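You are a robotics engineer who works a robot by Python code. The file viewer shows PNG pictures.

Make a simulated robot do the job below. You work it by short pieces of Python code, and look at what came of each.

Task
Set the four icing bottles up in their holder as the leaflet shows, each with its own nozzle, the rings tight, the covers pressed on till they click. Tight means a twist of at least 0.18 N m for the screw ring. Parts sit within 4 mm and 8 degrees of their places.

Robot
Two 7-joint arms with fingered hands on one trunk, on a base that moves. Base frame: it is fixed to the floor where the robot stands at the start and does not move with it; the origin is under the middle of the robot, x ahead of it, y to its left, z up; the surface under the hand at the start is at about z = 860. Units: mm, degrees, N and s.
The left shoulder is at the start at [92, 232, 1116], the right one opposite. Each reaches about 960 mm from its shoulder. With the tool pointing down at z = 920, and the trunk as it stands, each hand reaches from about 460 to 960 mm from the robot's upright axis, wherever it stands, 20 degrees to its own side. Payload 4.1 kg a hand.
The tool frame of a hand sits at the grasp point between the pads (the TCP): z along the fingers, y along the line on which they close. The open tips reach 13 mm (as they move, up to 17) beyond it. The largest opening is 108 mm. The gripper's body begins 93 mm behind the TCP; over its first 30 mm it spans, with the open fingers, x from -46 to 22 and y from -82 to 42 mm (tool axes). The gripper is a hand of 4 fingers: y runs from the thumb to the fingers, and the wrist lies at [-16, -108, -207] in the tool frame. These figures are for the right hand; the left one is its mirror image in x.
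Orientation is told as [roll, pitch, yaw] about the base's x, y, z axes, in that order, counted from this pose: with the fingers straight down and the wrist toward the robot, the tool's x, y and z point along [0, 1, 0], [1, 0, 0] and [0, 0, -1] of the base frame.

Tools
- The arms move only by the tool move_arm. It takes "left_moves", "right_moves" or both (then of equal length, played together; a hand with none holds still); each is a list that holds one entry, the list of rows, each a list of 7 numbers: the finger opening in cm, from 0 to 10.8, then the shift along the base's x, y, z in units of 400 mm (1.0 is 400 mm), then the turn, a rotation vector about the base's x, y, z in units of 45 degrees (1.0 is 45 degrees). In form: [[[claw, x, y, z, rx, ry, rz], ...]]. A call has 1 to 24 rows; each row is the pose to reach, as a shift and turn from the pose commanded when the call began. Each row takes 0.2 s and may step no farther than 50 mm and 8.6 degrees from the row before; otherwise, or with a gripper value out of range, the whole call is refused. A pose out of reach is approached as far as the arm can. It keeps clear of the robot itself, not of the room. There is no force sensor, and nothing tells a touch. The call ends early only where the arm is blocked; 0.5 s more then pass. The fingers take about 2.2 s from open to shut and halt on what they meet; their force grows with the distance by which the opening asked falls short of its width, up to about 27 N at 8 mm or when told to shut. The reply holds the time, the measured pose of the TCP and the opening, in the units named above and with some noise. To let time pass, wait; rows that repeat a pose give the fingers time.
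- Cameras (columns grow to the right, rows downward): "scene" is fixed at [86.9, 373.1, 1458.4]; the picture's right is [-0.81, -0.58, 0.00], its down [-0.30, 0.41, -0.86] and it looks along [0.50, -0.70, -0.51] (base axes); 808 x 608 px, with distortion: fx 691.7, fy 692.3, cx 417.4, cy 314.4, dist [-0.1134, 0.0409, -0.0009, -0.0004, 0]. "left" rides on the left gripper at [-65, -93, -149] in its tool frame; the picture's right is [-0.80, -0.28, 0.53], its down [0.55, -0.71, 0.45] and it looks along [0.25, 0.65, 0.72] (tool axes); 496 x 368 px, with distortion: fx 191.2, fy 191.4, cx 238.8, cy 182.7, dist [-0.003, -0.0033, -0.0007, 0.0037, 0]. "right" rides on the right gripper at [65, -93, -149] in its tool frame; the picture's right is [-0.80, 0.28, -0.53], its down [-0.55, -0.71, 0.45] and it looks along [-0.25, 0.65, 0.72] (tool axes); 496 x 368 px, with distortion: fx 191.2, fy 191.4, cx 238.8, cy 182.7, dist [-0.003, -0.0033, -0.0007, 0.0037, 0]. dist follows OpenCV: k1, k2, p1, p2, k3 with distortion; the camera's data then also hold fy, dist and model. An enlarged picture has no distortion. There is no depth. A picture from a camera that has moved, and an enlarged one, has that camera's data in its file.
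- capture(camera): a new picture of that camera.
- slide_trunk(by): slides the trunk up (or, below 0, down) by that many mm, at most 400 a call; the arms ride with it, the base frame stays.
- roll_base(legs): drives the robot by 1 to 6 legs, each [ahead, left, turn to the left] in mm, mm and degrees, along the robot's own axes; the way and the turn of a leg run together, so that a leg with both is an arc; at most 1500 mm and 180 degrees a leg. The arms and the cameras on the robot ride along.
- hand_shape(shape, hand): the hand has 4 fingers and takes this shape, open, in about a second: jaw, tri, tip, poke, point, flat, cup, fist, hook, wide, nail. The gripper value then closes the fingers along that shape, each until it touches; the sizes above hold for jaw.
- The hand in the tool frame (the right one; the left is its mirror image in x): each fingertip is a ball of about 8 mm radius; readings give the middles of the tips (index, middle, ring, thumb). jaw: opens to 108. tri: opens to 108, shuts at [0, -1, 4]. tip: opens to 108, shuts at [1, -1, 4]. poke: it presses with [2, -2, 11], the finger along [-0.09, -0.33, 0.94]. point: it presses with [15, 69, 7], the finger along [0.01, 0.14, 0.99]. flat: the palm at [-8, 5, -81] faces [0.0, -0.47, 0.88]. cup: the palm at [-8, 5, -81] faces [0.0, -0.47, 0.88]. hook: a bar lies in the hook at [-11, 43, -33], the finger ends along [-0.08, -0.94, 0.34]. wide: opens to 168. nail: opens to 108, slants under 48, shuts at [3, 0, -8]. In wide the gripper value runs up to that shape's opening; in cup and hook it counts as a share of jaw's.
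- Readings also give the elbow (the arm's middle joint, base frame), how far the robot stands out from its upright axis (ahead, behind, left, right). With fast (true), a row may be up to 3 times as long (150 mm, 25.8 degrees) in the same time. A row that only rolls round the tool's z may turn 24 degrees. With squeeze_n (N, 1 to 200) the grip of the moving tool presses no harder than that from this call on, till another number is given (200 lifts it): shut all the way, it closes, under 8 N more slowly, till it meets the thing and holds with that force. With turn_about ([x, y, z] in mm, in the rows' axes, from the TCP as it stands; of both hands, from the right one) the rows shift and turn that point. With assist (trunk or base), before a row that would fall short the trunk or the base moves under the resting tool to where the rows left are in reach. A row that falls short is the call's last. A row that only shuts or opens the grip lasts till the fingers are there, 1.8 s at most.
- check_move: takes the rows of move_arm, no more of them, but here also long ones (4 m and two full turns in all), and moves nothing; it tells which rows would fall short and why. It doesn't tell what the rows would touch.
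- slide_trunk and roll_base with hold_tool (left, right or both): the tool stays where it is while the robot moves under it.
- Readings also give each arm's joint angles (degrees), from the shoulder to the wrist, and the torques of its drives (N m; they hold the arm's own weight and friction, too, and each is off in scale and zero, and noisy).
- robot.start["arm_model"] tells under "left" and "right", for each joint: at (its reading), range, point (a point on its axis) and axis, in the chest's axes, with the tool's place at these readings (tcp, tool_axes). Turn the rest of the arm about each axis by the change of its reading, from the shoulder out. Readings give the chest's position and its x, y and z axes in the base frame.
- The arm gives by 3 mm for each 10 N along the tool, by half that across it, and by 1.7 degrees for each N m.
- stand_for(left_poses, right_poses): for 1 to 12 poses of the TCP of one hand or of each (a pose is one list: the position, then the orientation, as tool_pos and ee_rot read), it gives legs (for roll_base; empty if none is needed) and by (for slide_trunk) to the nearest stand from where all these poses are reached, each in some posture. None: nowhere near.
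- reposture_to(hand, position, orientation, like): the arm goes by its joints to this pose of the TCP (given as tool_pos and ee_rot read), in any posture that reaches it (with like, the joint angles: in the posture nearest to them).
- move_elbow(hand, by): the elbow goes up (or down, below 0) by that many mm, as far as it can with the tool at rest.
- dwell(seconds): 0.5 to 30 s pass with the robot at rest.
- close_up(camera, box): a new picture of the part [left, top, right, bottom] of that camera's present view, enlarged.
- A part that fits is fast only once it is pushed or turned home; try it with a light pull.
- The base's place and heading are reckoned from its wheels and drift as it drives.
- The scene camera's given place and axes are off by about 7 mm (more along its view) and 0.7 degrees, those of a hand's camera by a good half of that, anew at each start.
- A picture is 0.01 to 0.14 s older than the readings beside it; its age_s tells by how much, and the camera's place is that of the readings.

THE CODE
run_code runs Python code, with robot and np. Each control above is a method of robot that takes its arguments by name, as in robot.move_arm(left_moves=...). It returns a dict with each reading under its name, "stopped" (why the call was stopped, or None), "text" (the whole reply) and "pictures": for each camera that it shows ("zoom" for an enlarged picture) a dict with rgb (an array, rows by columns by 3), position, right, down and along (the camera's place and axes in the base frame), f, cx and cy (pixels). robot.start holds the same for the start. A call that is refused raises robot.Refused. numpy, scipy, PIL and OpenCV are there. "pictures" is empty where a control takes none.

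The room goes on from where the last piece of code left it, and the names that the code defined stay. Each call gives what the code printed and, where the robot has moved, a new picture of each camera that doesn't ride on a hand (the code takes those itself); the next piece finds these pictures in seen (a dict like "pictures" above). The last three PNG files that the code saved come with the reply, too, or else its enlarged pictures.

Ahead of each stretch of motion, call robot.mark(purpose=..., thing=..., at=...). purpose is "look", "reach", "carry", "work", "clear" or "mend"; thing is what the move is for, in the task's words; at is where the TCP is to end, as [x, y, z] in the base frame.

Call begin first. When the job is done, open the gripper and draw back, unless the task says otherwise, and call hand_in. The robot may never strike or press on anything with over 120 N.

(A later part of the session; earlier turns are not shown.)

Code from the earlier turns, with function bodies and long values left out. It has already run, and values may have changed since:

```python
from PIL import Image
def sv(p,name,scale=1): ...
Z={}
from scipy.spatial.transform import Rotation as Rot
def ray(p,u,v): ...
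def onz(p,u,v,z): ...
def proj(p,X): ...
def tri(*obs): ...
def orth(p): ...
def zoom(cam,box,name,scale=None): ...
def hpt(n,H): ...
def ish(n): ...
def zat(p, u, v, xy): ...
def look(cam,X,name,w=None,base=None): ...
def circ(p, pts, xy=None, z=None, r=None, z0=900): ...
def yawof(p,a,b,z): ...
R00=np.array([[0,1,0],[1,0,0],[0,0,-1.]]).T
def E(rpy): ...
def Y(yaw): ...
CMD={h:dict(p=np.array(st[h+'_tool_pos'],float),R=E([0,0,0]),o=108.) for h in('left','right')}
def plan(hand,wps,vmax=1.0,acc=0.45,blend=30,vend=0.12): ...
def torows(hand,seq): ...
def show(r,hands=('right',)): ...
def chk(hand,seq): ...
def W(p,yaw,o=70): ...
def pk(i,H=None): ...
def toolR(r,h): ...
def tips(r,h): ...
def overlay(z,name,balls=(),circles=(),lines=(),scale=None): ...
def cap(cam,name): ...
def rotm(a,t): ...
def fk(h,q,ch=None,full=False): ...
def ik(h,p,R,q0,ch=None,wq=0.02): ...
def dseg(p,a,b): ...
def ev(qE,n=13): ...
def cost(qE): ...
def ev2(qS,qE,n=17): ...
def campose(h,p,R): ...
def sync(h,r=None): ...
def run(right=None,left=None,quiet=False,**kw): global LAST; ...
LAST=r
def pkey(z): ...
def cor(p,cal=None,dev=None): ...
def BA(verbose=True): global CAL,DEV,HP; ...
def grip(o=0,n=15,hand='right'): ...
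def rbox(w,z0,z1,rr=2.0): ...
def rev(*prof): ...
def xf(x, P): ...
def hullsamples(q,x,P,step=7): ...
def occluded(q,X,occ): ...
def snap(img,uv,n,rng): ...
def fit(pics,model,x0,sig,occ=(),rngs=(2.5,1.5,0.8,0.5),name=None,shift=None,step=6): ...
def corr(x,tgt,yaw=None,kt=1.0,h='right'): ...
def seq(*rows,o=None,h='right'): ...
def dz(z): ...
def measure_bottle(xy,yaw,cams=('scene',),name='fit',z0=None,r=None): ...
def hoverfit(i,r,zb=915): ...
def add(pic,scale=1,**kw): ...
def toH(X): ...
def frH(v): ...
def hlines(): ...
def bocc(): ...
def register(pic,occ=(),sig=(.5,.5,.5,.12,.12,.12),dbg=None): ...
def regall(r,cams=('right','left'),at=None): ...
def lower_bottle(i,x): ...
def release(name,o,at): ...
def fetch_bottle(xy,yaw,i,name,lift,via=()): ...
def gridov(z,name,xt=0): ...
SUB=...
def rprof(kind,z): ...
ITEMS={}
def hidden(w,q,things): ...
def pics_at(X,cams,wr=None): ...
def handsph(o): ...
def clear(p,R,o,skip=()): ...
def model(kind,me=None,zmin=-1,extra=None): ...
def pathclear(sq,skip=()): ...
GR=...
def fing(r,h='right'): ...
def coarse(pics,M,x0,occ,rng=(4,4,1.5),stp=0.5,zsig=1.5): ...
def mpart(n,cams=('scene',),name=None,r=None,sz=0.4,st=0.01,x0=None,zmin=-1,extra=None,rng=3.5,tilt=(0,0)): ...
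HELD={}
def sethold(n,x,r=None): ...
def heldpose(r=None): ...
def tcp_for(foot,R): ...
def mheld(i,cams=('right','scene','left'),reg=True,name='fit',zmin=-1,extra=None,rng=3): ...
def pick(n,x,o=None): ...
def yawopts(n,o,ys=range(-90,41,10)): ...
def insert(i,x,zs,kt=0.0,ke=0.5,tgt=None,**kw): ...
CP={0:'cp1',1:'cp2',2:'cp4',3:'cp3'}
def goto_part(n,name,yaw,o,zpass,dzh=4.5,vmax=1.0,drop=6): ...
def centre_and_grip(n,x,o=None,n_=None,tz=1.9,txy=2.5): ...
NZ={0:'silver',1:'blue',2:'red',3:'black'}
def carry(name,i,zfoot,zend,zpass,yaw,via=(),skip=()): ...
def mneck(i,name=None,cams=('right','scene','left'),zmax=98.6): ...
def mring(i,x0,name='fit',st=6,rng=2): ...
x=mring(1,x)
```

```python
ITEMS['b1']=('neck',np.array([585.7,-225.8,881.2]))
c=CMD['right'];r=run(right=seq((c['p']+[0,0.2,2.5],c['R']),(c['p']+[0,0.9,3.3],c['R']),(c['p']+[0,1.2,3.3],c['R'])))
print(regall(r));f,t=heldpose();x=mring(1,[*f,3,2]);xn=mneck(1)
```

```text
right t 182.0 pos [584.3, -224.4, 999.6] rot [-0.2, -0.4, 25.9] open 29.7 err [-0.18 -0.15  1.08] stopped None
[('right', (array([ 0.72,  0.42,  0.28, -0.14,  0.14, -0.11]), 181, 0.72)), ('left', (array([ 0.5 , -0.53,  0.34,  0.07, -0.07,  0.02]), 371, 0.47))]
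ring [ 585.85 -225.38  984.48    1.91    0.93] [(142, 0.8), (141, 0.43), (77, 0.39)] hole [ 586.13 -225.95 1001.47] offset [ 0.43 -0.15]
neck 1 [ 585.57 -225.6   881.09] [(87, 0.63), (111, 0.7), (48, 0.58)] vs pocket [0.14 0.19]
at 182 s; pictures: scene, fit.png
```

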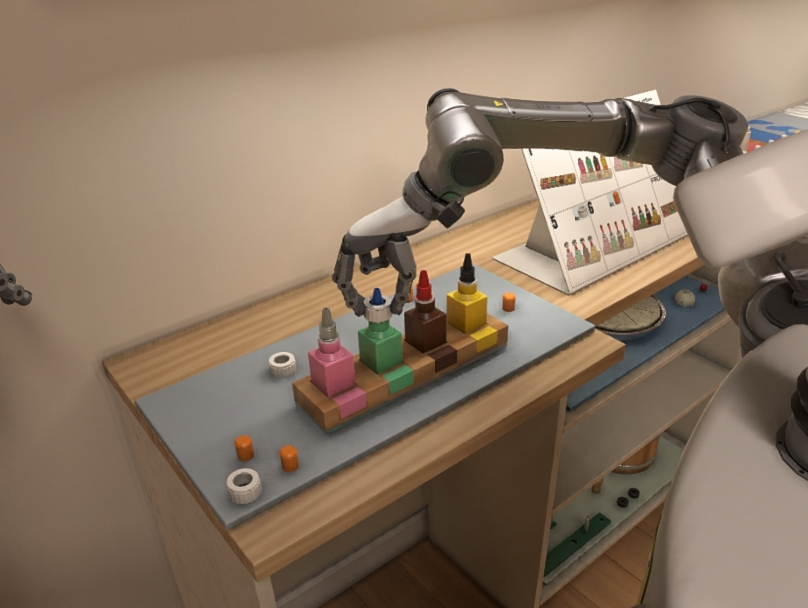

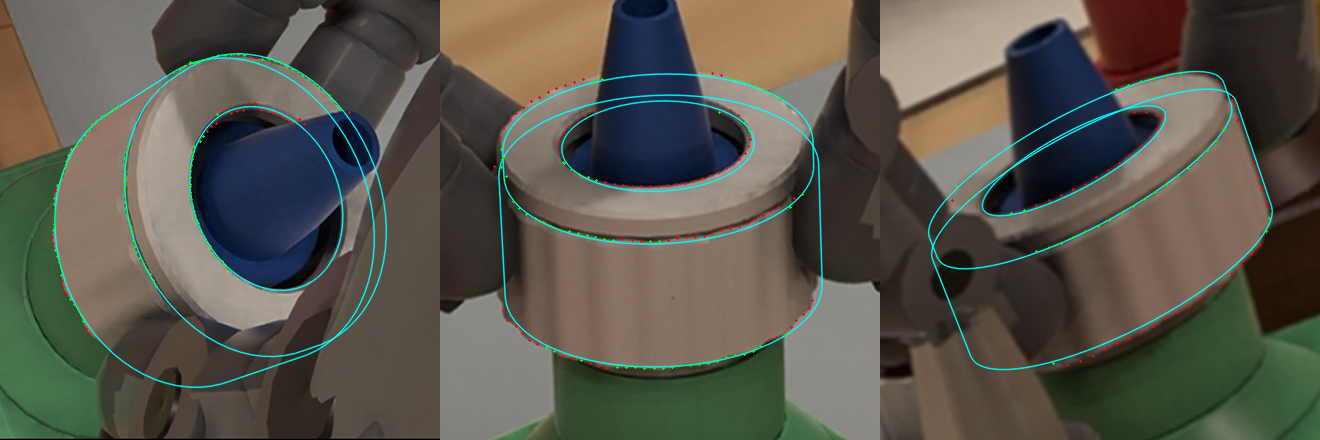

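```python
ITEMS['b1']=('neck',np.array([585.6,-225.6,881.2]))
r=insert(1,x,[984.3,983.3,982.3,981,979.5],kt=0.9,ke=0)
print(regall(r));f,t=heldpose();x=mring(1,[*f,*t])
```

```text
right t 183.5 pos [584.0, -224.9, 994.5] rot [-2.1, -0.7, 25.9] open 29.2 err [-0.02 -0.85  1.02] stopped None
err change [ 0.16 -0.7  -0.06] torques [18.8, 3.59, 10.51, -2.93, 0.83, -0.78, 0.27]
[('right', (array([-0.59,  0.31,  0.92, -0.03,  0.03,  0.04]), 184, 0.93)), ('left', (array([ 0.36, -0.56,  0.47,  0.13, -0.13,  0.11]), 371, 0.49))]
ring [ 585.75 -225.98  978.61   -0.8    -0.1 ] [(170, 0.89), (128, 0.56), (82, 0.48)] hole [ 585.72 -225.74  995.61] offset [ 0.12 -0.14]
at 184 s; pictures: scene, fit.png
```

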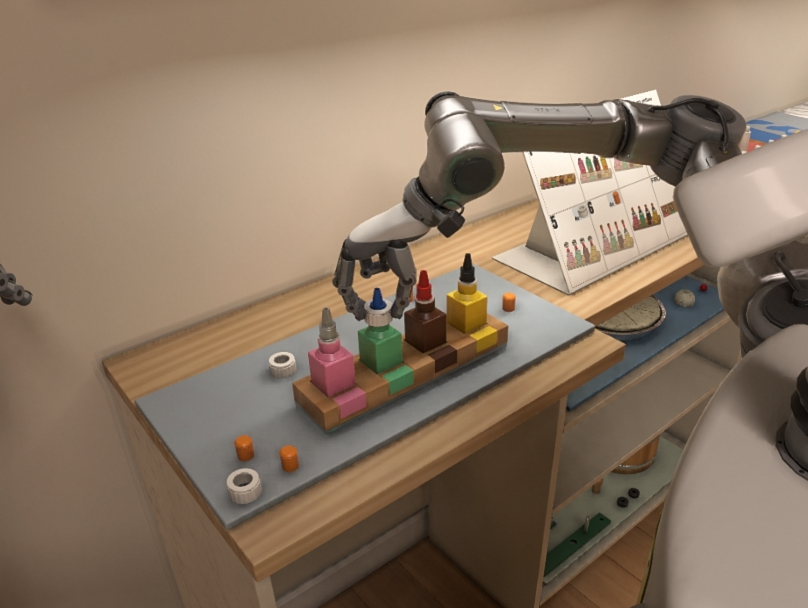

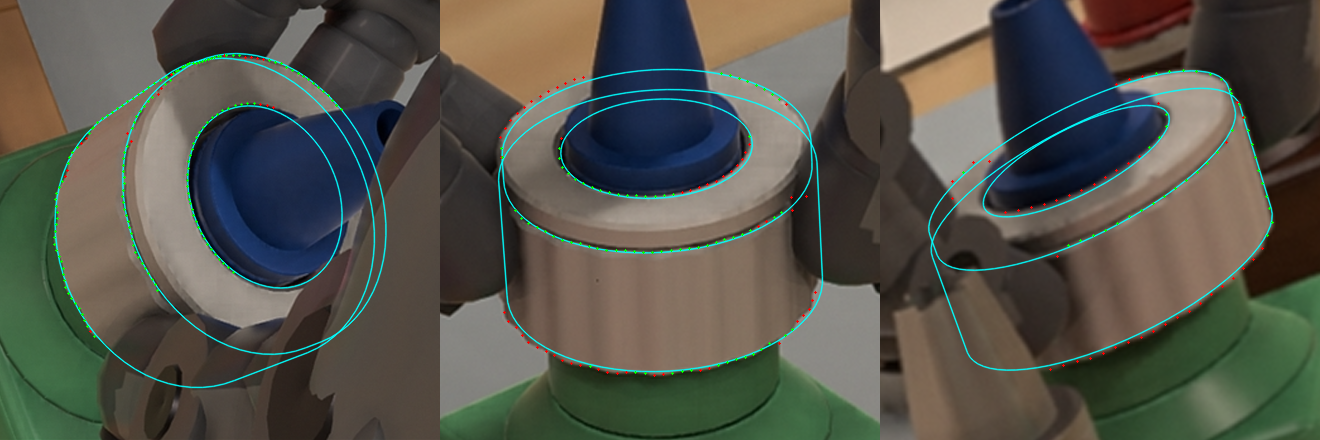

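```python
r=insert(1,x,[977.5,976,974.5,973,971.5],kt=0.6,ke=0)
print(regall(r));f,t=heldpose();x=mring(1,[*f,*t])
```

```text
right t 185.0 pos [584.8, -223.3, 992.1] rot [-2.1, -0.9, 25.9] open 30.4 err [0.91 0.49 5.72] stopped None
err change [0.93 1.34 4.7 ] torques [13.2, 2.59, 5.95, -1.81, 0.94, 0.03, 0.27]
[('right', (array([ 0.06,  0.24,  0.46, -0.01,  0.08, -0.02]), 184, 0.92)), ('left', (array([ 0.59, -0.37,  0.23,  0.02,  0.02,  0.09]), 371, 0.49))]
ring [ 586.   -225.39  977.65   -0.04    0.71] [(163, 0.87), (124, 0.6), (81, 0.56)] hole [ 586.21 -225.38  994.65] offset [0.61 0.22]
at 185 s; pictures: scene, fit.png
```

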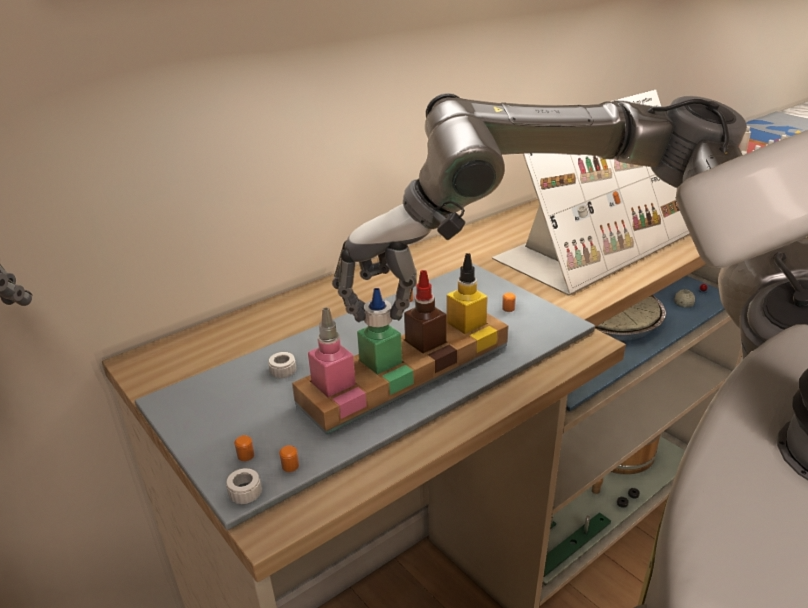

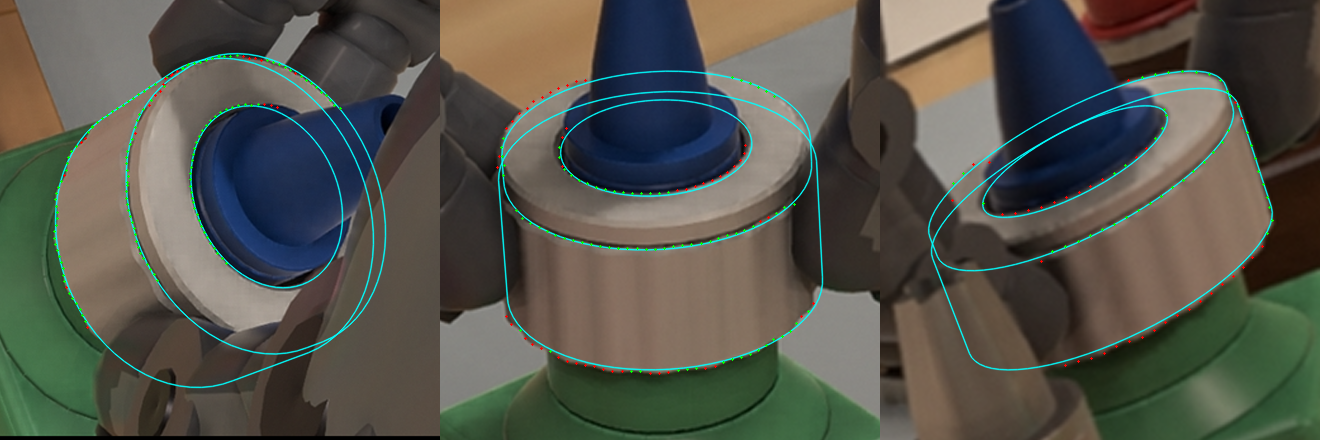

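```python
def turnseq(axis,ang,dzs=(0,0),o=None,step=8.0,start=None):
    c=start or CMD['right'];n=int(np.ceil(abs(ang)/step))+1
    w=np.ones(n);w[0]=.5;w[-1]=.5;f=np.cumsum(w)/w.sum();a=np.array([axis[0],axis[1],0.]);out=[]
    for k,t in enumerate(f):
        Rz=Y(ang*t);z=dzs[0]*min(1,(k+1)/2)+(dzs[1]-dzs[0])*t
        out.append((a+Rz.apply(c['p']-a)+dz(z),Rz*c['R'],c['o'] if o is None else o))
    return out
def yawof_cmd(): return CMD['right']['R'].as_euler('xyz',degrees=True)[2]
def rerr(r): return np.degrees((E(r['right_ee_rot'])*CMD['right']['R'].inv()).as_rotvec())
robot.mark(purpose='work',thing='screw ring',at=[585,-225,990])
ax=np.array([585.7,-225.6]);sq=turnseq(ax,-102,(2.6,2.0));t=chk('right',sq);print(t[:300]);assert t.startswith('every')
r=run(right=sq);print(r['right_joint angles'],r['right_joint torques'],'rot err',rerr(r),r['right_fingertips'])
print(regall(r));x=mring(1,[*ax,976.5,0,0],rng=2)
```

```text
every row is in reach
right fingertips at the last pose, as now bent (base frame): [[602.0, -243.0, 984.0], [584.0, -249.0, 985.0], [563.0, -226.0, 1060.0], [581.0, -201.0, 985.0]]
right t 188.4 pos [588.2, -224.6, 991.3] rot [-1.8, -0.8, -75.9] open 29.8 err [ 0.35 -0.39  2.92] stopped None
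[105.4, 55.6, -91.4, 95.9, -94.9, 109.3, -49.4] [19.62, 1.18, 7.68, -3.62, 0.69, -0.36, 0.27] rot err [-0.02 -0.14  0.08] [[8.9, 20.5, 4.4], [-10.0, 23.0, 3.8], [-27.5, -4.3, -70.9], [-0.1, -24.3, 3.4]]
[('right', (array([-0.23, -0.71, -0.77,  0.07, -0.1 ,  0.06]), 111, 0.91)), ('left', (array([ 0.48, -0.36,  0.38,  0.06, -0.07,  0.09]), 371, 0.5))]
ring [ 586.33 -223.77  977.42    0.49    0.33] [(147, 0.8), (92, 0.75), (41, 0.44)] hole [ 586.42 -223.92  994.42] offset [0.82 1.68]
at 188 s; pictures: scene, fit.png
```

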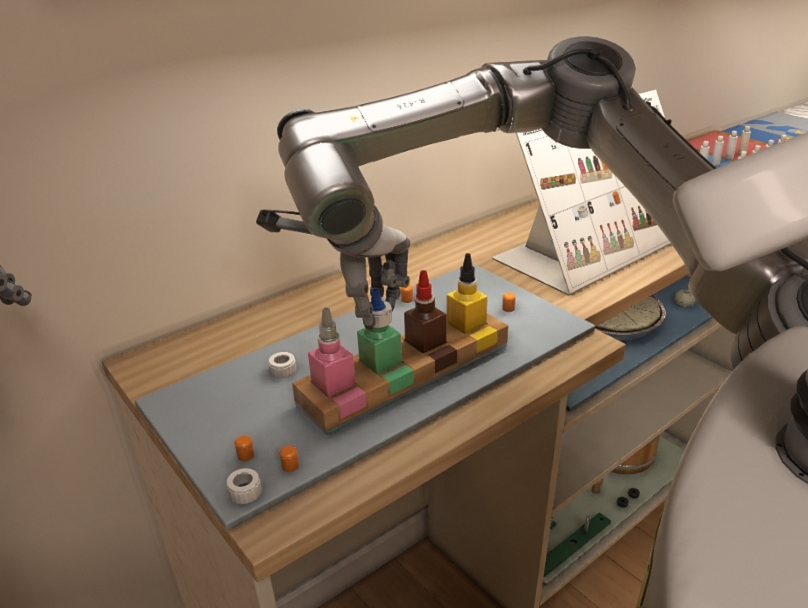

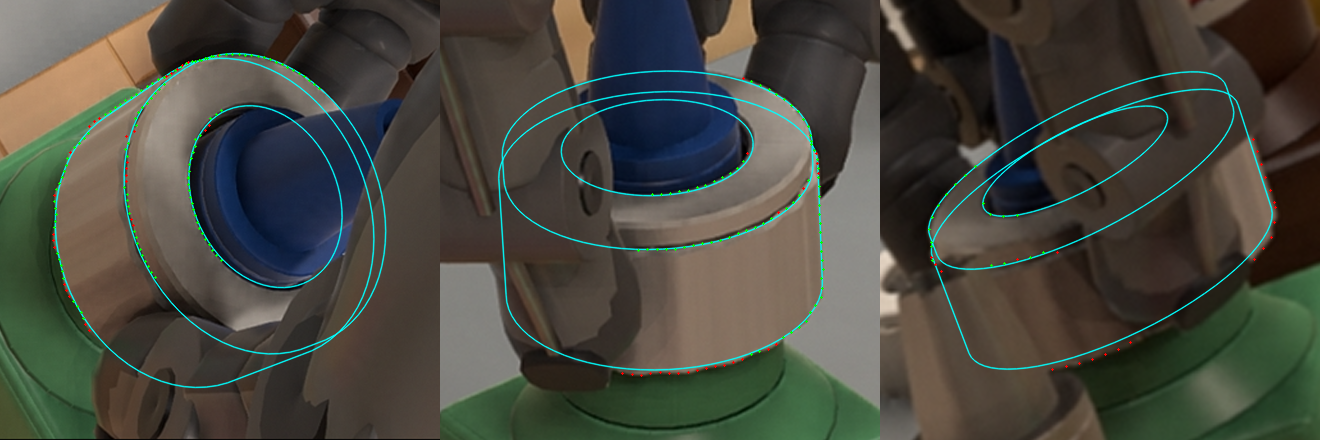

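```python
xn=mneck(1,'fit2')
look('scene',[*ax,985],'s1',w=70);look('right',[*ax,990],'s2');
```

```text
neck 1 [ 586.61 -224.03  881.1 ] [(77, 0.91), (90, 0.74), (41, 0.56)] vs pocket [1.18 1.76]
at 188 s; pictures: fit2.png, s1.png, s2.png
```

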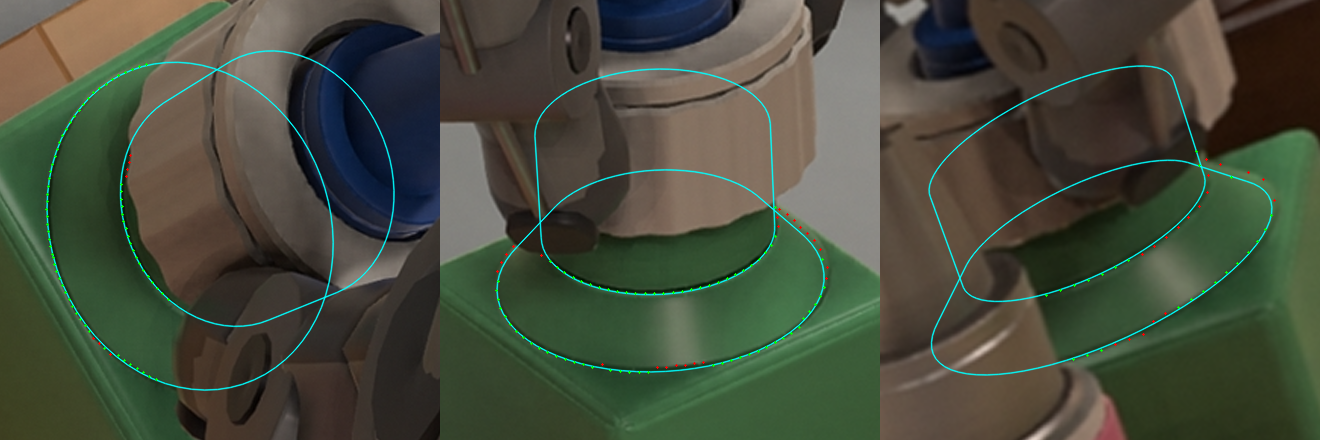

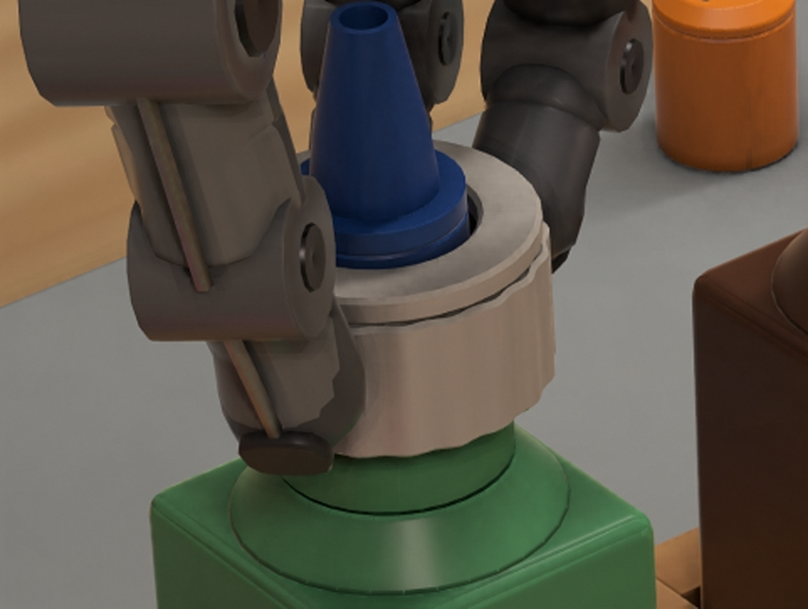

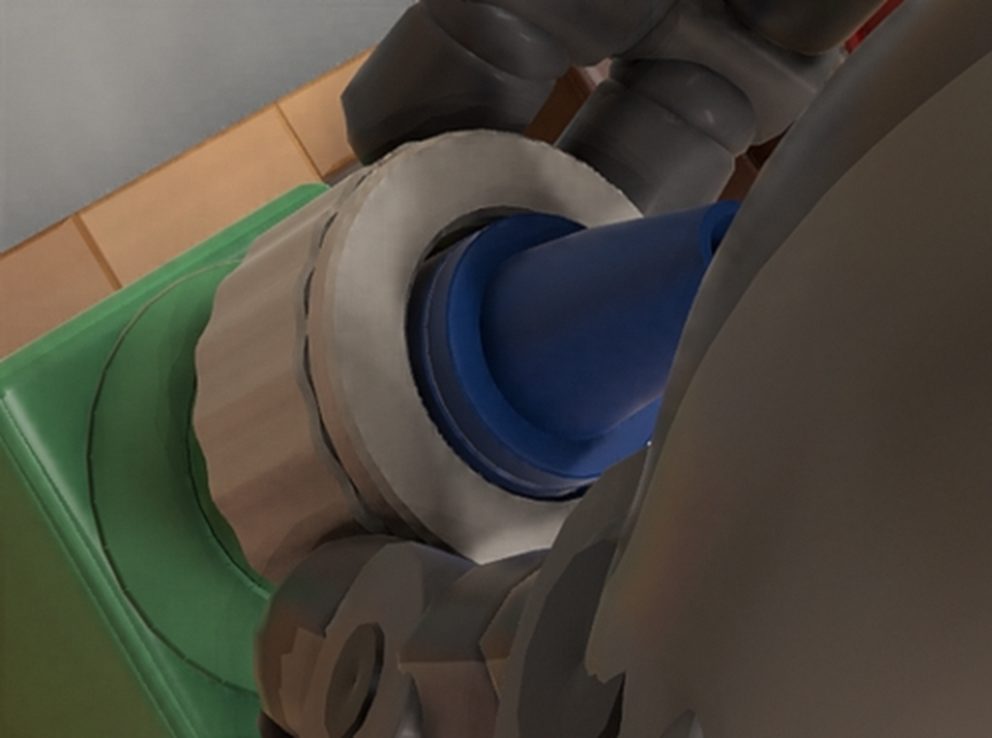

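```python
im=Image.fromarray(Z['z2']['rgb']);a=im.crop((455,85,645,265)).resize((950,900),Image.LANCZOS);a.save('s1.png')
b=im.crop((280,180,490,400)).resize((840,880),Image.LANCZOS);b.save('s2.png')
```

```text
at 188 s; pictures: s1.png, s2.png
```

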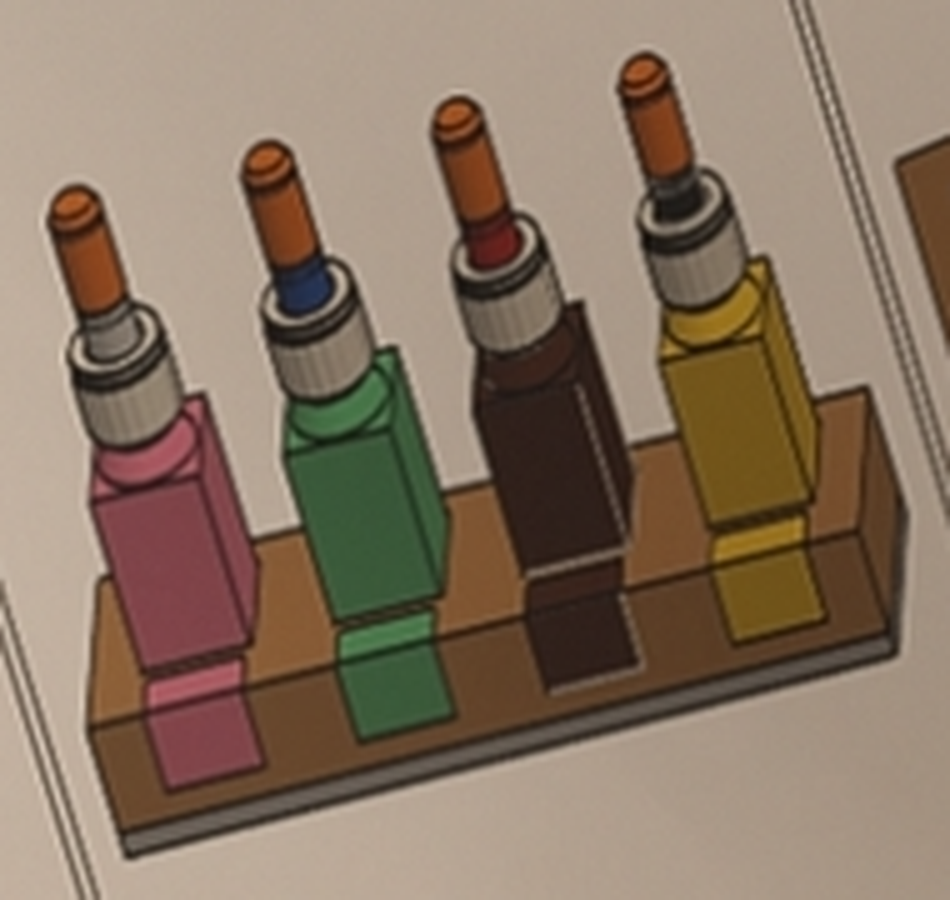

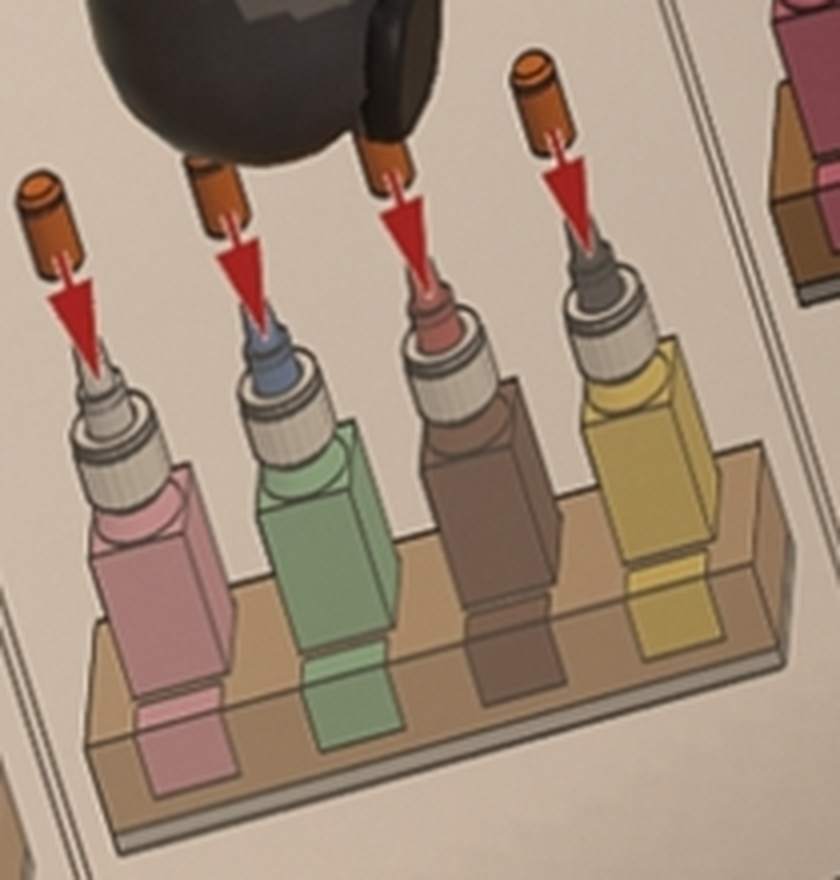

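```python
def backswing(i,ax,zfoot,yaw,o=49,zg=14.5):
    c=CMD['right'];R=Y(yaw);t=np.array([*ax[:2],zfoot+zg])-(R.as_matrix()@R00)@np.array([*GR['ring']['off'],0])
    first=[(c['p']+dz(min(1.5,max(0,LAST['right_tool_pos'][2]-c['p'][2]))),c['R'],o)]
    run(right=[(c['p'],c['R'],o)],quiet=True)
    y0=yawof_cmd();n=int(np.ceil(abs(yaw-y0)/8.2))+1;w=np.ones(n);w[0]=w[-1]=.5;f=np.cumsum(w)/w.sum();c=CMD['right']
    rel0=Y(-y0)*c['R'];a=np.array([*ax[:2],0]);d0=Y(-y0).apply(c['p']-a);d1=Y(-yaw).apply(t-a);sq=[]
    for s in f:
        k=min(1,s*2.5);Rz=Y(y0+(yaw-y0)*s);sq.append((a+Rz.apply(d0*(1-k)+d1*k),Rz*Rot.from_rotvec(rel0.as_rotvec()*(1-k)),o))
    tx=chk('right',sq);assert tx.startswith('every'),tx
    return run(right=sq)
def ringheight(i,n,z0,name='fit'):
    # scene camera only: the neck first, then the ring on the same axis
    xn=mneck(i,cams=('scene','left'));ITEMS[n]=('ring',np.array([*xn[:2],z0]))
    pics=pics_at(np.array([*xn[:2],z0+5]),('scene','left'));M=model('ring',n);occ=fing(LAST)
    x=coarse(pics,M,[*xn[:2],z0,0,0,0],occ,(0,0,4),stp=0.25,zsig=10)
    x,info=fit(pics,M,x,[.1,.1,2,1,1,.01],occ=occ,name=name,rngs=(0.8,0.6,0.5),step=4);ITEMS[n]=('ring',x[:3].copy())
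    print('ring',x[:5],info,'height over bottle foot',round(x[2]-xn[2],2));return x,xn
r=backswing(1,[586.0,-225.0],977,26)
print(regall(r,('left',)));x,xn=ringheight(1,'ring3',977)
look('scene',[*ax,985],'s1',w=70);
```

```text
right t 193.7 pos [586.1, -225.6, 991.8] rot [0.0, -0.2, 25.8] open 48.6 err [ 0.59 -0.69  0.3 ] stopped None
[('left', (array([ 0.73, -1.03,  0.37,  0.12, -0.09,  0.01]), 371, 0.45))]
neck 1 [ 585.67 -224.4   881.43] [(97, 0.91), (44, 0.59)] vs pocket [0.23 1.39]
ring [ 585.63 -224.43  977.63    0.17    0.34] [(220, 0.81), (125, 0.58)] height over bottle foot 96.2
at 194 s; pictures: scene, fit.png, s1.png
```

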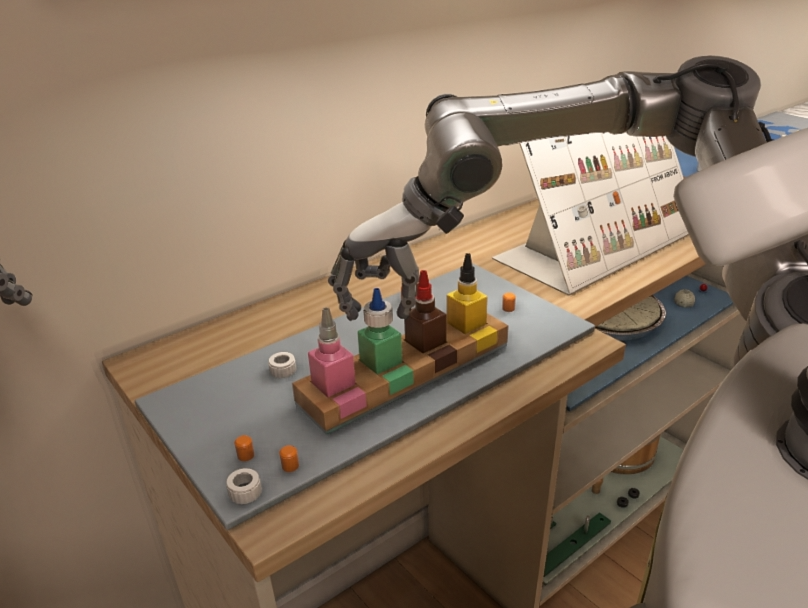

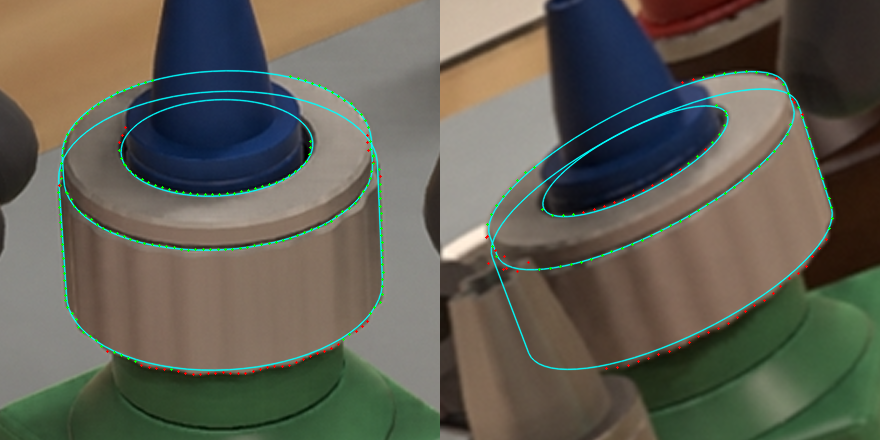

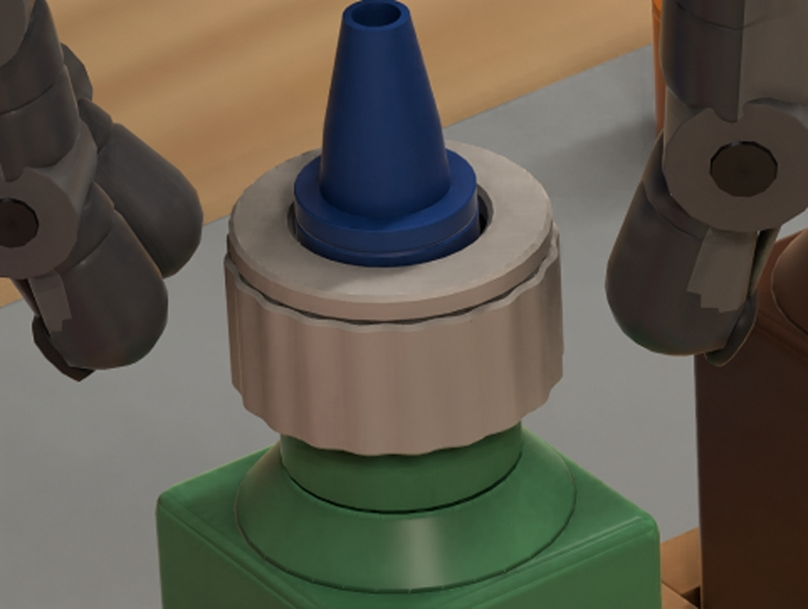

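```python
def stroke(i,ax,ang,push=(1.5,2.5),n=16):
    r=grip(0,n);print(r['right_fingertips'],r['right_joint torques'])
    sq=turnseq(ax,ang,(-push[0],-push[1]));t=chk('right',sq);assert t.startswith('every'),t
    r=run(right=sq);print(r['right_joint angles'],r['right_joint torques'],'rot err',rerr(r),r['right_fingertips']);return r
ax=np.array([585.6,-225.2])
r=stroke(1,ax,-104)
print(regall(r));x=mring(1,[*ax,976.5,0,0],rng=2);xn=mneck(1)
look('scene',[*ax,985],'s1',w=70);
```

```text
right t 195.7 pos [585.9, -224.9, 991.4] rot [-0.1, 0.1, 25.9] open 28.6 err [ 0.39  0.01 -0.1 ] stopped None
[[9.6, 21.8, 3.4], [-9.5, 20.8, 4.4], [-27.0, -6.7, -68.5], [-1.9, -24.2, 3.8]] [19.38, 1.71, 11.38, -4.18, 1.14, -0.9, 0.27]
right t 199.0 pos [585.6, -225.0, 990.8] rot [0.1, -0.2, -78.1] open 27.8 err [-0.31  0.18  1.8 ] stopped None
[110.5, 55.8, -99.3, 97.0, -91.0, 103.6, -45.7] [21.36, 1.18, 8.38, -4.6, 0.49, -0.12, 0.26] rot err [-0.17 -0.14 -0.1 ] [[9.6, 21.8, 3.4], [-9.6, 20.9, 3.8], [-26.3, -3.7, -70.5], [-1.9, -24.2, 3.8]]
[('right', (array([-0.85, -0.26,  0.06,  0.02, -0.13,  0.18]), 107, 0.96)), ('left', (array([ 0.59, -0.48,  0.26,  0.09,  0.05,  0.04]), 371, 0.5))]
ring [ 586.89 -223.49  977.12   -0.15    0.57] [(168, 0.87), (80, 0.76), (37, 0.38)] hole [ 587.06 -223.45  994.12] offset [1.46 2.15]
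neck 1 [ 586.98 -223.97  881.59] [(69, 0.78), (88, 0.66), (38, 0.37)] vs pocket [1.54 1.82]
at 199 s; pictures: scene, fit.png, s1.png
```

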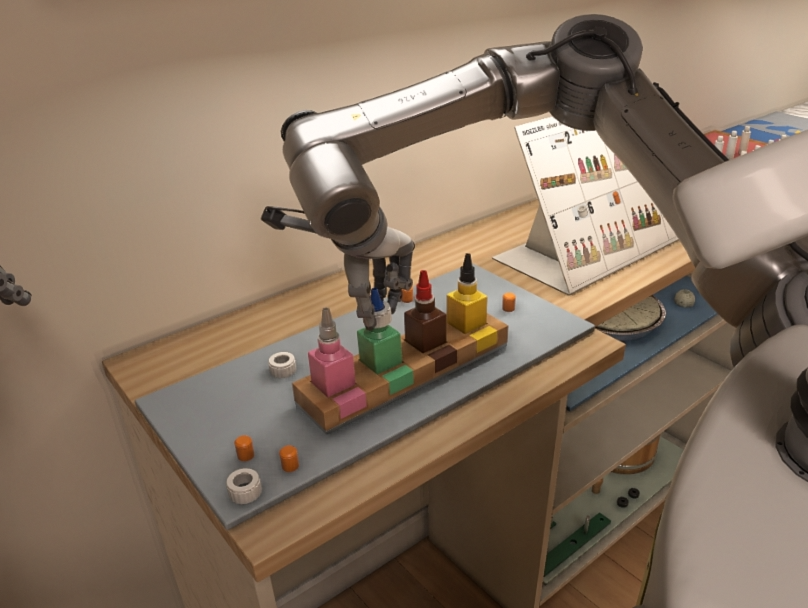

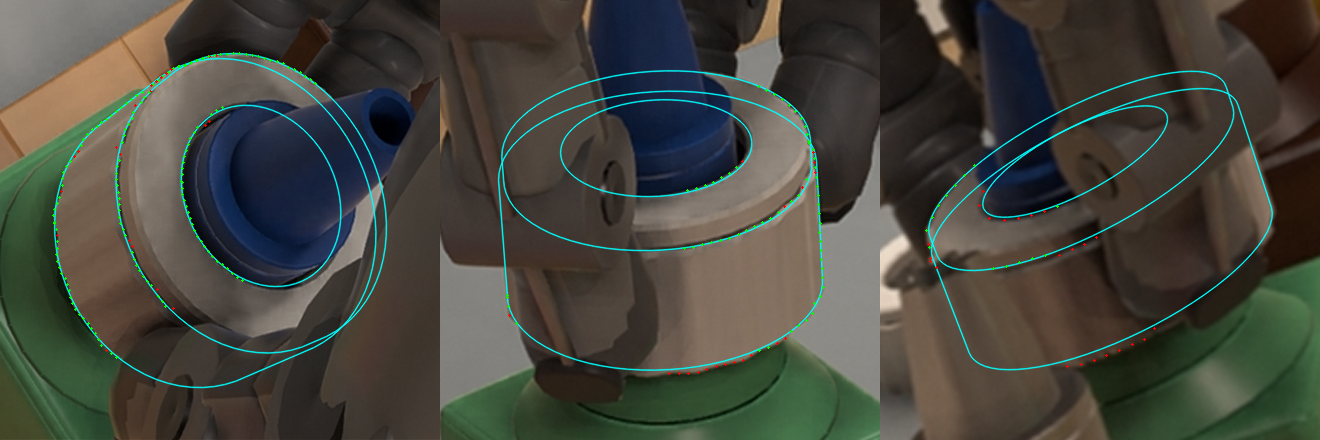

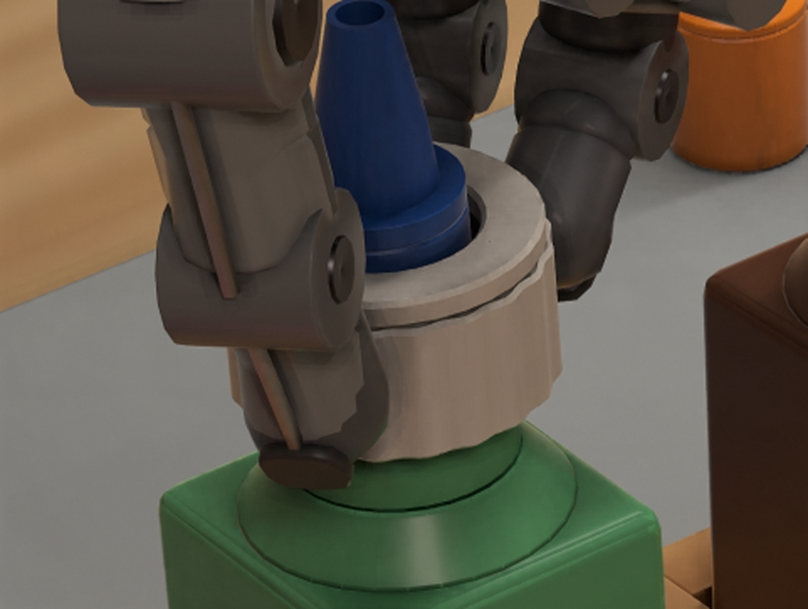

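```python
sq=turnseq(ax,-130,(0,-1));print(chk('right',sq))
q=np.array(LAST['right_joint angles'])
for y in range(-90,-211,-15):
    q,e=ik('right',np.array([*pk(1),988.]),Y(y),q);F=fk('right',q,full=True)[2]
    print(y,q.round(),round(e,1),'elbow',F[3].round(),'wrist',F[5].round(),[clear([*pk(1),z],Y(y),o,skip=('blue','cp2','b1','ring3'))[0] for z,o in((991,36),(983,36),(983,45))])
print(LAST['text'][-420:])
```

```text
every row is in reach
right fingertips at the last pose, as now bent (base frame): [[562.0, -224.0, 984.0], [571.0, -208.0, 984.0], [602.0, -204.0, 1059.0], [608.0, -235.0, 985.0]]
-90 [ 109.   53. -100.   91.  -87.  107.  -38.] 0.0 elbow [ 401. -391. 1279.] wrist [ 569. -118. 1195.] [11.0, 7.6, 4.7]
-105 [ 108.   51. -101.   85.  -81.  111.  -28.] 0.0 elbow [ 410. -380. 1270.] wrist [ 598. -117. 1195.] [13.1, 9.6, 6.6]
-120 [ 107.   50. -102.   79.  -74.  114.  -17.] 0.0 elbow [ 417. -374. 1261.] wrist [ 625. -124. 1195.] [11.0, 7.6, 4.7]
-135 [ 106.   49. -103.   74.  -67.  115.   -6.] 0.0 elbow [ 422. -372. 1253.] wrist [ 650. -138. 1195.] [16.7, 13.7, 12.1]
-150 [ 104.   49. -104.   70.  -59.  115.    5.] 0.0 elbow [ 424. -374. 1245.] wrist [ 671. -158. 1195.] [26.7, 24.6, 24.3]
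-165 [ 103.   50. -105.   67.  -52.  114.   17.] 0.0 elbow [ 423. -382. 1237.] wrist [ 686. -182. 1195.] [35.5, 30.8, 28.8]
-180 [ 102.   52. -105.   66.  -45.  110.   30.] 0.0 elbow [ 419. -395. 1231.] wrist [ 694. -209. 1195.] [39.6, 35.4, 34.8]
-195 [ 101.   54. -105.   67.  -39.  105.   42.] 0.0 elbow [ 411. -412. 1228.] wrist [ 694. -238. 1195.] [38.9, 37.1, 37.1]
-210 [ 100.   58. -105.   70.  -34.   98.   54.] 0.0 elbow [ 399. -432. 1227.] wrist [ 687. -266. 1195.] [34.6, 33.1, 33.1]
 103.6, -45.7]
right_joint torques: [21.36, 1.18, 8.38, -4.6, 0.49, -0.12, 0.26]
right_elbow: [391.5, -401.2, 1284.7]
right joints allow a turn about the tool's z of: [240.0, -110.0]
trunk travel left (down, up): [-600.0, 340.0]
robot x, y, heading: [-3.1, 3.2, 0.1]
stands out: [791.0, 289.0, 559.0, 485.0]
chest position: [6.0, 0.7, 1093.5]
chest axes: [[1.0, 0.0, -0.0043], [0.0, 1.0, -0.0004], [0.0043, 0.0004, 1.0]]
at 199 s; pictures: scene
```

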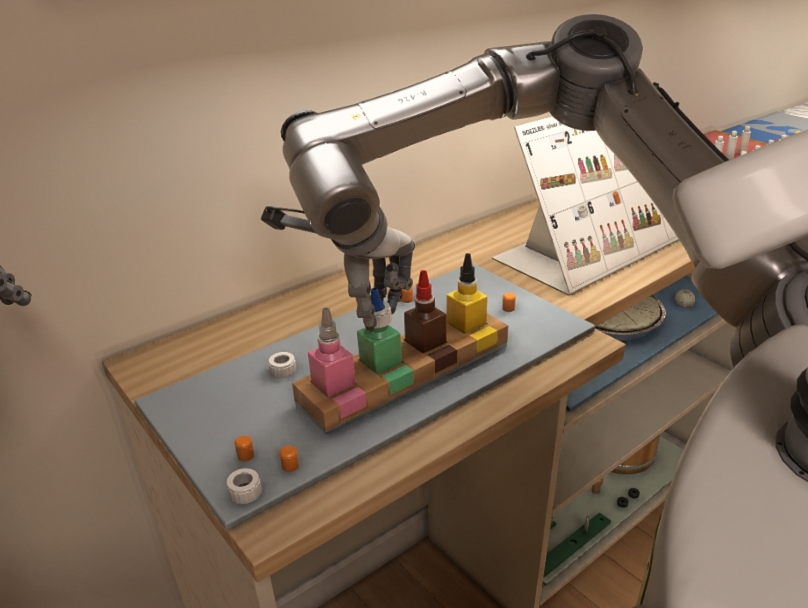

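```python
for i in(0,1,3):
    q=ik('right',np.array([*pk(i),988.]),Y(-78),LAST['right_joint angles'])[0]
    for y in range(-90,-331,-15):
        q,e=ik('right',np.array([*pk(i),988.]),Y(y),q);F=fk('right',q,full=True)[2]
        if y%30==0 and y<-120: print(i,y,q.round(),round(e,1),'elbow',F[3].round(),'wrist',F[5].round(),[clear([*pk(i),z],Y(y),o,skip=(NZ[i],CP[i],'b%d'%i,'ring3'))[0] for z,o in((983,36),(983,45))])
sq=turnseq(ax,-180,(0,-1.5));print(len(sq),chk('right',sq)[:200])
```

```text
0 -150 [ 106.   38. -107.   60.  -54.  115.    6.] 0.0 elbow [ 447. -303. 1242.] wrist [ 693.  -83. 1195.] [25.8, 25.2]
0 -180 [ 103.   41. -107.   58.  -40.  110.   31.] 0.0 elbow [ 446. -329. 1228.] wrist [ 715. -135. 1195.] [36.0, 35.2]
0 -210 [ 102.   48. -107.   64.  -30.   97.   56.] 0.0 elbow [ 430. -374. 1227.] wrist [ 709. -191. 1195.] [46.5, 46.0]
0 -240 [ 102.   57. -108.   75.  -25.   77.   80.] 0.0 elbow [ 401. -424. 1237.] wrist [ 675. -236. 1195.] [35.3, 32.6]
0 -270 [ 106.   65. -112.   88.  -26.   54.  105.] 0.0 elbow [ 364. -461. 1259.] wrist [ 623. -259. 1195.] [25.0, 22.0]
0 -300 [ 117.   68. -126.  100.  -33.   31.  137.] 0.0 elbow [ 332. -464. 1306.] wrist [ 567. -253. 1195.] [24.9, 21.3]
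0 -330 [ 134.   60. -147.  106.  -38.   15.  172.] 12.2 elbow [ 316. -407. 1377.] wrist [ 533. -228. 1196.] [32.2, 29.5]
1 -150 [ 104.   49. -104.   70.  -59.  115.    5.] 0.0 elbow [ 424. -374. 1245.] wrist [ 671. -158. 1195.] [24.6, 24.3]
1 -180 [ 102.   52. -105.   66.  -45.  110.   30.] 0.0 elbow [ 419. -395. 1231.] wrist [ 694. -209. 1195.] [35.4, 34.8]
1 -210 [ 100.   58. -105.   70.  -34.   98.   54.] 0.0 elbow [ 399. -432. 1227.] wrist [ 687. -266. 1195.] [33.1, 33.1]
1 -240 [ 100.   66. -107.   79.  -29.   80.   77.] 0.0 elbow [ 364. -475. 1233.] wrist [ 654. -311. 1195.] [26.3, 25.9]
1 -270 [ 102.   74. -110.   91.  -30.   59.  102.] 0.0 elbow [ 321. -509. 1247.] wrist [ 602. -334. 1195.] [9.4, 6.4]
1 -300 [ 112.   79. -120.  101.  -40.   38.  134.] 0.0 elbow [ 286. -521. 1276.] wrist [ 545. -328. 1195.] [9.2, 6.3]
1 -330 [ 134.   72. -147.  108.  -48.   20.  172.] 8.3 elbow [ 272. -476. 1355.] wrist [ 507. -301. 1195.] [25.7, 25.2]
3 -150 [ 104.   68. -107.   80.  -68.  115.   -5.] 0.0 elbow [ 350. -480. 1254.] wrist [ 628. -307. 1195.] [33.0, 30.2]
3 -180 [ 101.   69. -108.   73.  -53.  113.   18.] 0.0 elbow [ 347. -489. 1240.] wrist [ 650. -359. 1195.] [38.8, 38.8]
3 -210 [  99.   74. -109.   73.  -40.  105.   42.] 0.0 elbow [ 326. -512. 1233.] wrist [ 644. -416. 1195.] [33.7, 33.7]
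3 -240 [  99.   81. -110.   78.  -32.   90.   65.] 0.0 elbow [ 287. -540. 1233.] wrist [ 610. -461. 1195.] [26.9, 26.8]
3 -270 [ 100.   89. -112.   88.  -30.   71.   88.] 0.0 elbow [ 236. -566. 1236.] wrist [ 558. -484. 1195.] [9.6, 6.8]
3 -300 [ 104.   97. -115.   98.  -39.   52.  118.] 0.0 elbow [ 188. -582. 1240.] wrist [ 502. -477. 1195.] [8.9, 5.8]
3 -330 [ 112.  101. -118.  107.  -64.   42.  165.] 0.0 elbow [ 160. -586. 1246.] wrist [ 457. -444. 1195.] [24.1, 23.5]
24 right hand would fall short: row 24 (row 24: joint 7 at its end (1 is at the shoulder); short by 0.0 mm and 64.0 degrees; another posture of the arm reaches the last pose; with assist the robot looks
at 199 s; pictures: scene
```

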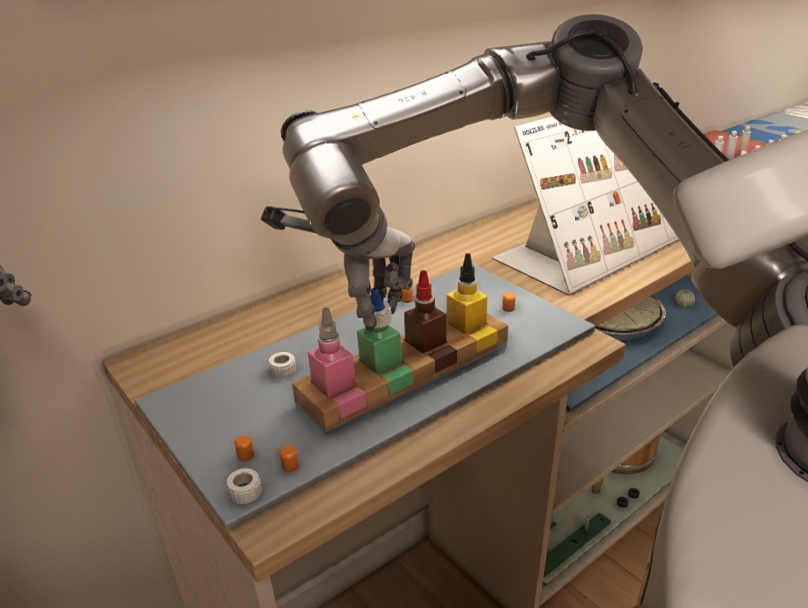

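```python
def torows(hand,sq):
    c=CMD[hand];out=[];prev=np.zeros(3)
    for p,R,o in sq:
        v=np.degrees((R*c['R'].inv()).as_rotvec());a=np.linalg.norm(v)
        if a>1e-6:
            alt=v*(a-360)/a
            if np.linalg.norm(alt-prev)<np.linalg.norm(v-prev): v=alt
        prev=v;out.append([float(np.clip(o/10,0,10.8))]+[float(t) for t in (p-c['p'])/400]+[float(t) for t in v/45])
    return out
YAW=-78.1
sq=turnseq(ax,-172,(0,-1.3));t=chk('right',sq);print(len(sq),t[:100]);assert t.startswith('every')
r=run(right=sq);YAW-=172;print(r['right_joint angles'],r['right_joint torques'],'rot err',rerr(r),r['right_fingertips'])
print(regall(r,('left',)));x,xn=ringheight(1,'ring3',975.5)
look('scene',[*ax,985],'s1',w=70);
```

```text
23 every row is in reach
right fingertips at the last pose, as now bent (base frame): [[569.0, -208.0, 
right t 204.1 pos [585.4, -226.6, 988.6] rot [0.0, 0.0, 110.0] open 28.0 err [ 0.1  -1.34  0.9 ] stopped None
[107.1, 68.5, -117.2, 85.0, -22.9, 70.6, 81.3] [21.41, 1.06, 9.13, -4.46, 1.7, 0.28, 0.3] rot err [-0.  0.  0.] [[9.6, 21.8, 3.4], [-9.6, 20.9, 3.8], [-26.3, -3.7, -70.5], [-1.9, -24.2, 3.8]]
[('left', (array([ 0.58, -0.44,  0.25,  0.09,  0.05,  0.03]), 371, 0.5))]
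neck 1 [ 585.2  -225.13  881.23] [(93, 0.76), (44, 0.43)] vs pocket [-0.23  0.66]
ring [ 585.13 -225.19  974.85   -1.07   -0.23] [(90, 0.68), (36, 0.42)] height over bottle foot 93.62
at 204 s; pictures: scene, fit.png, s1.png
```

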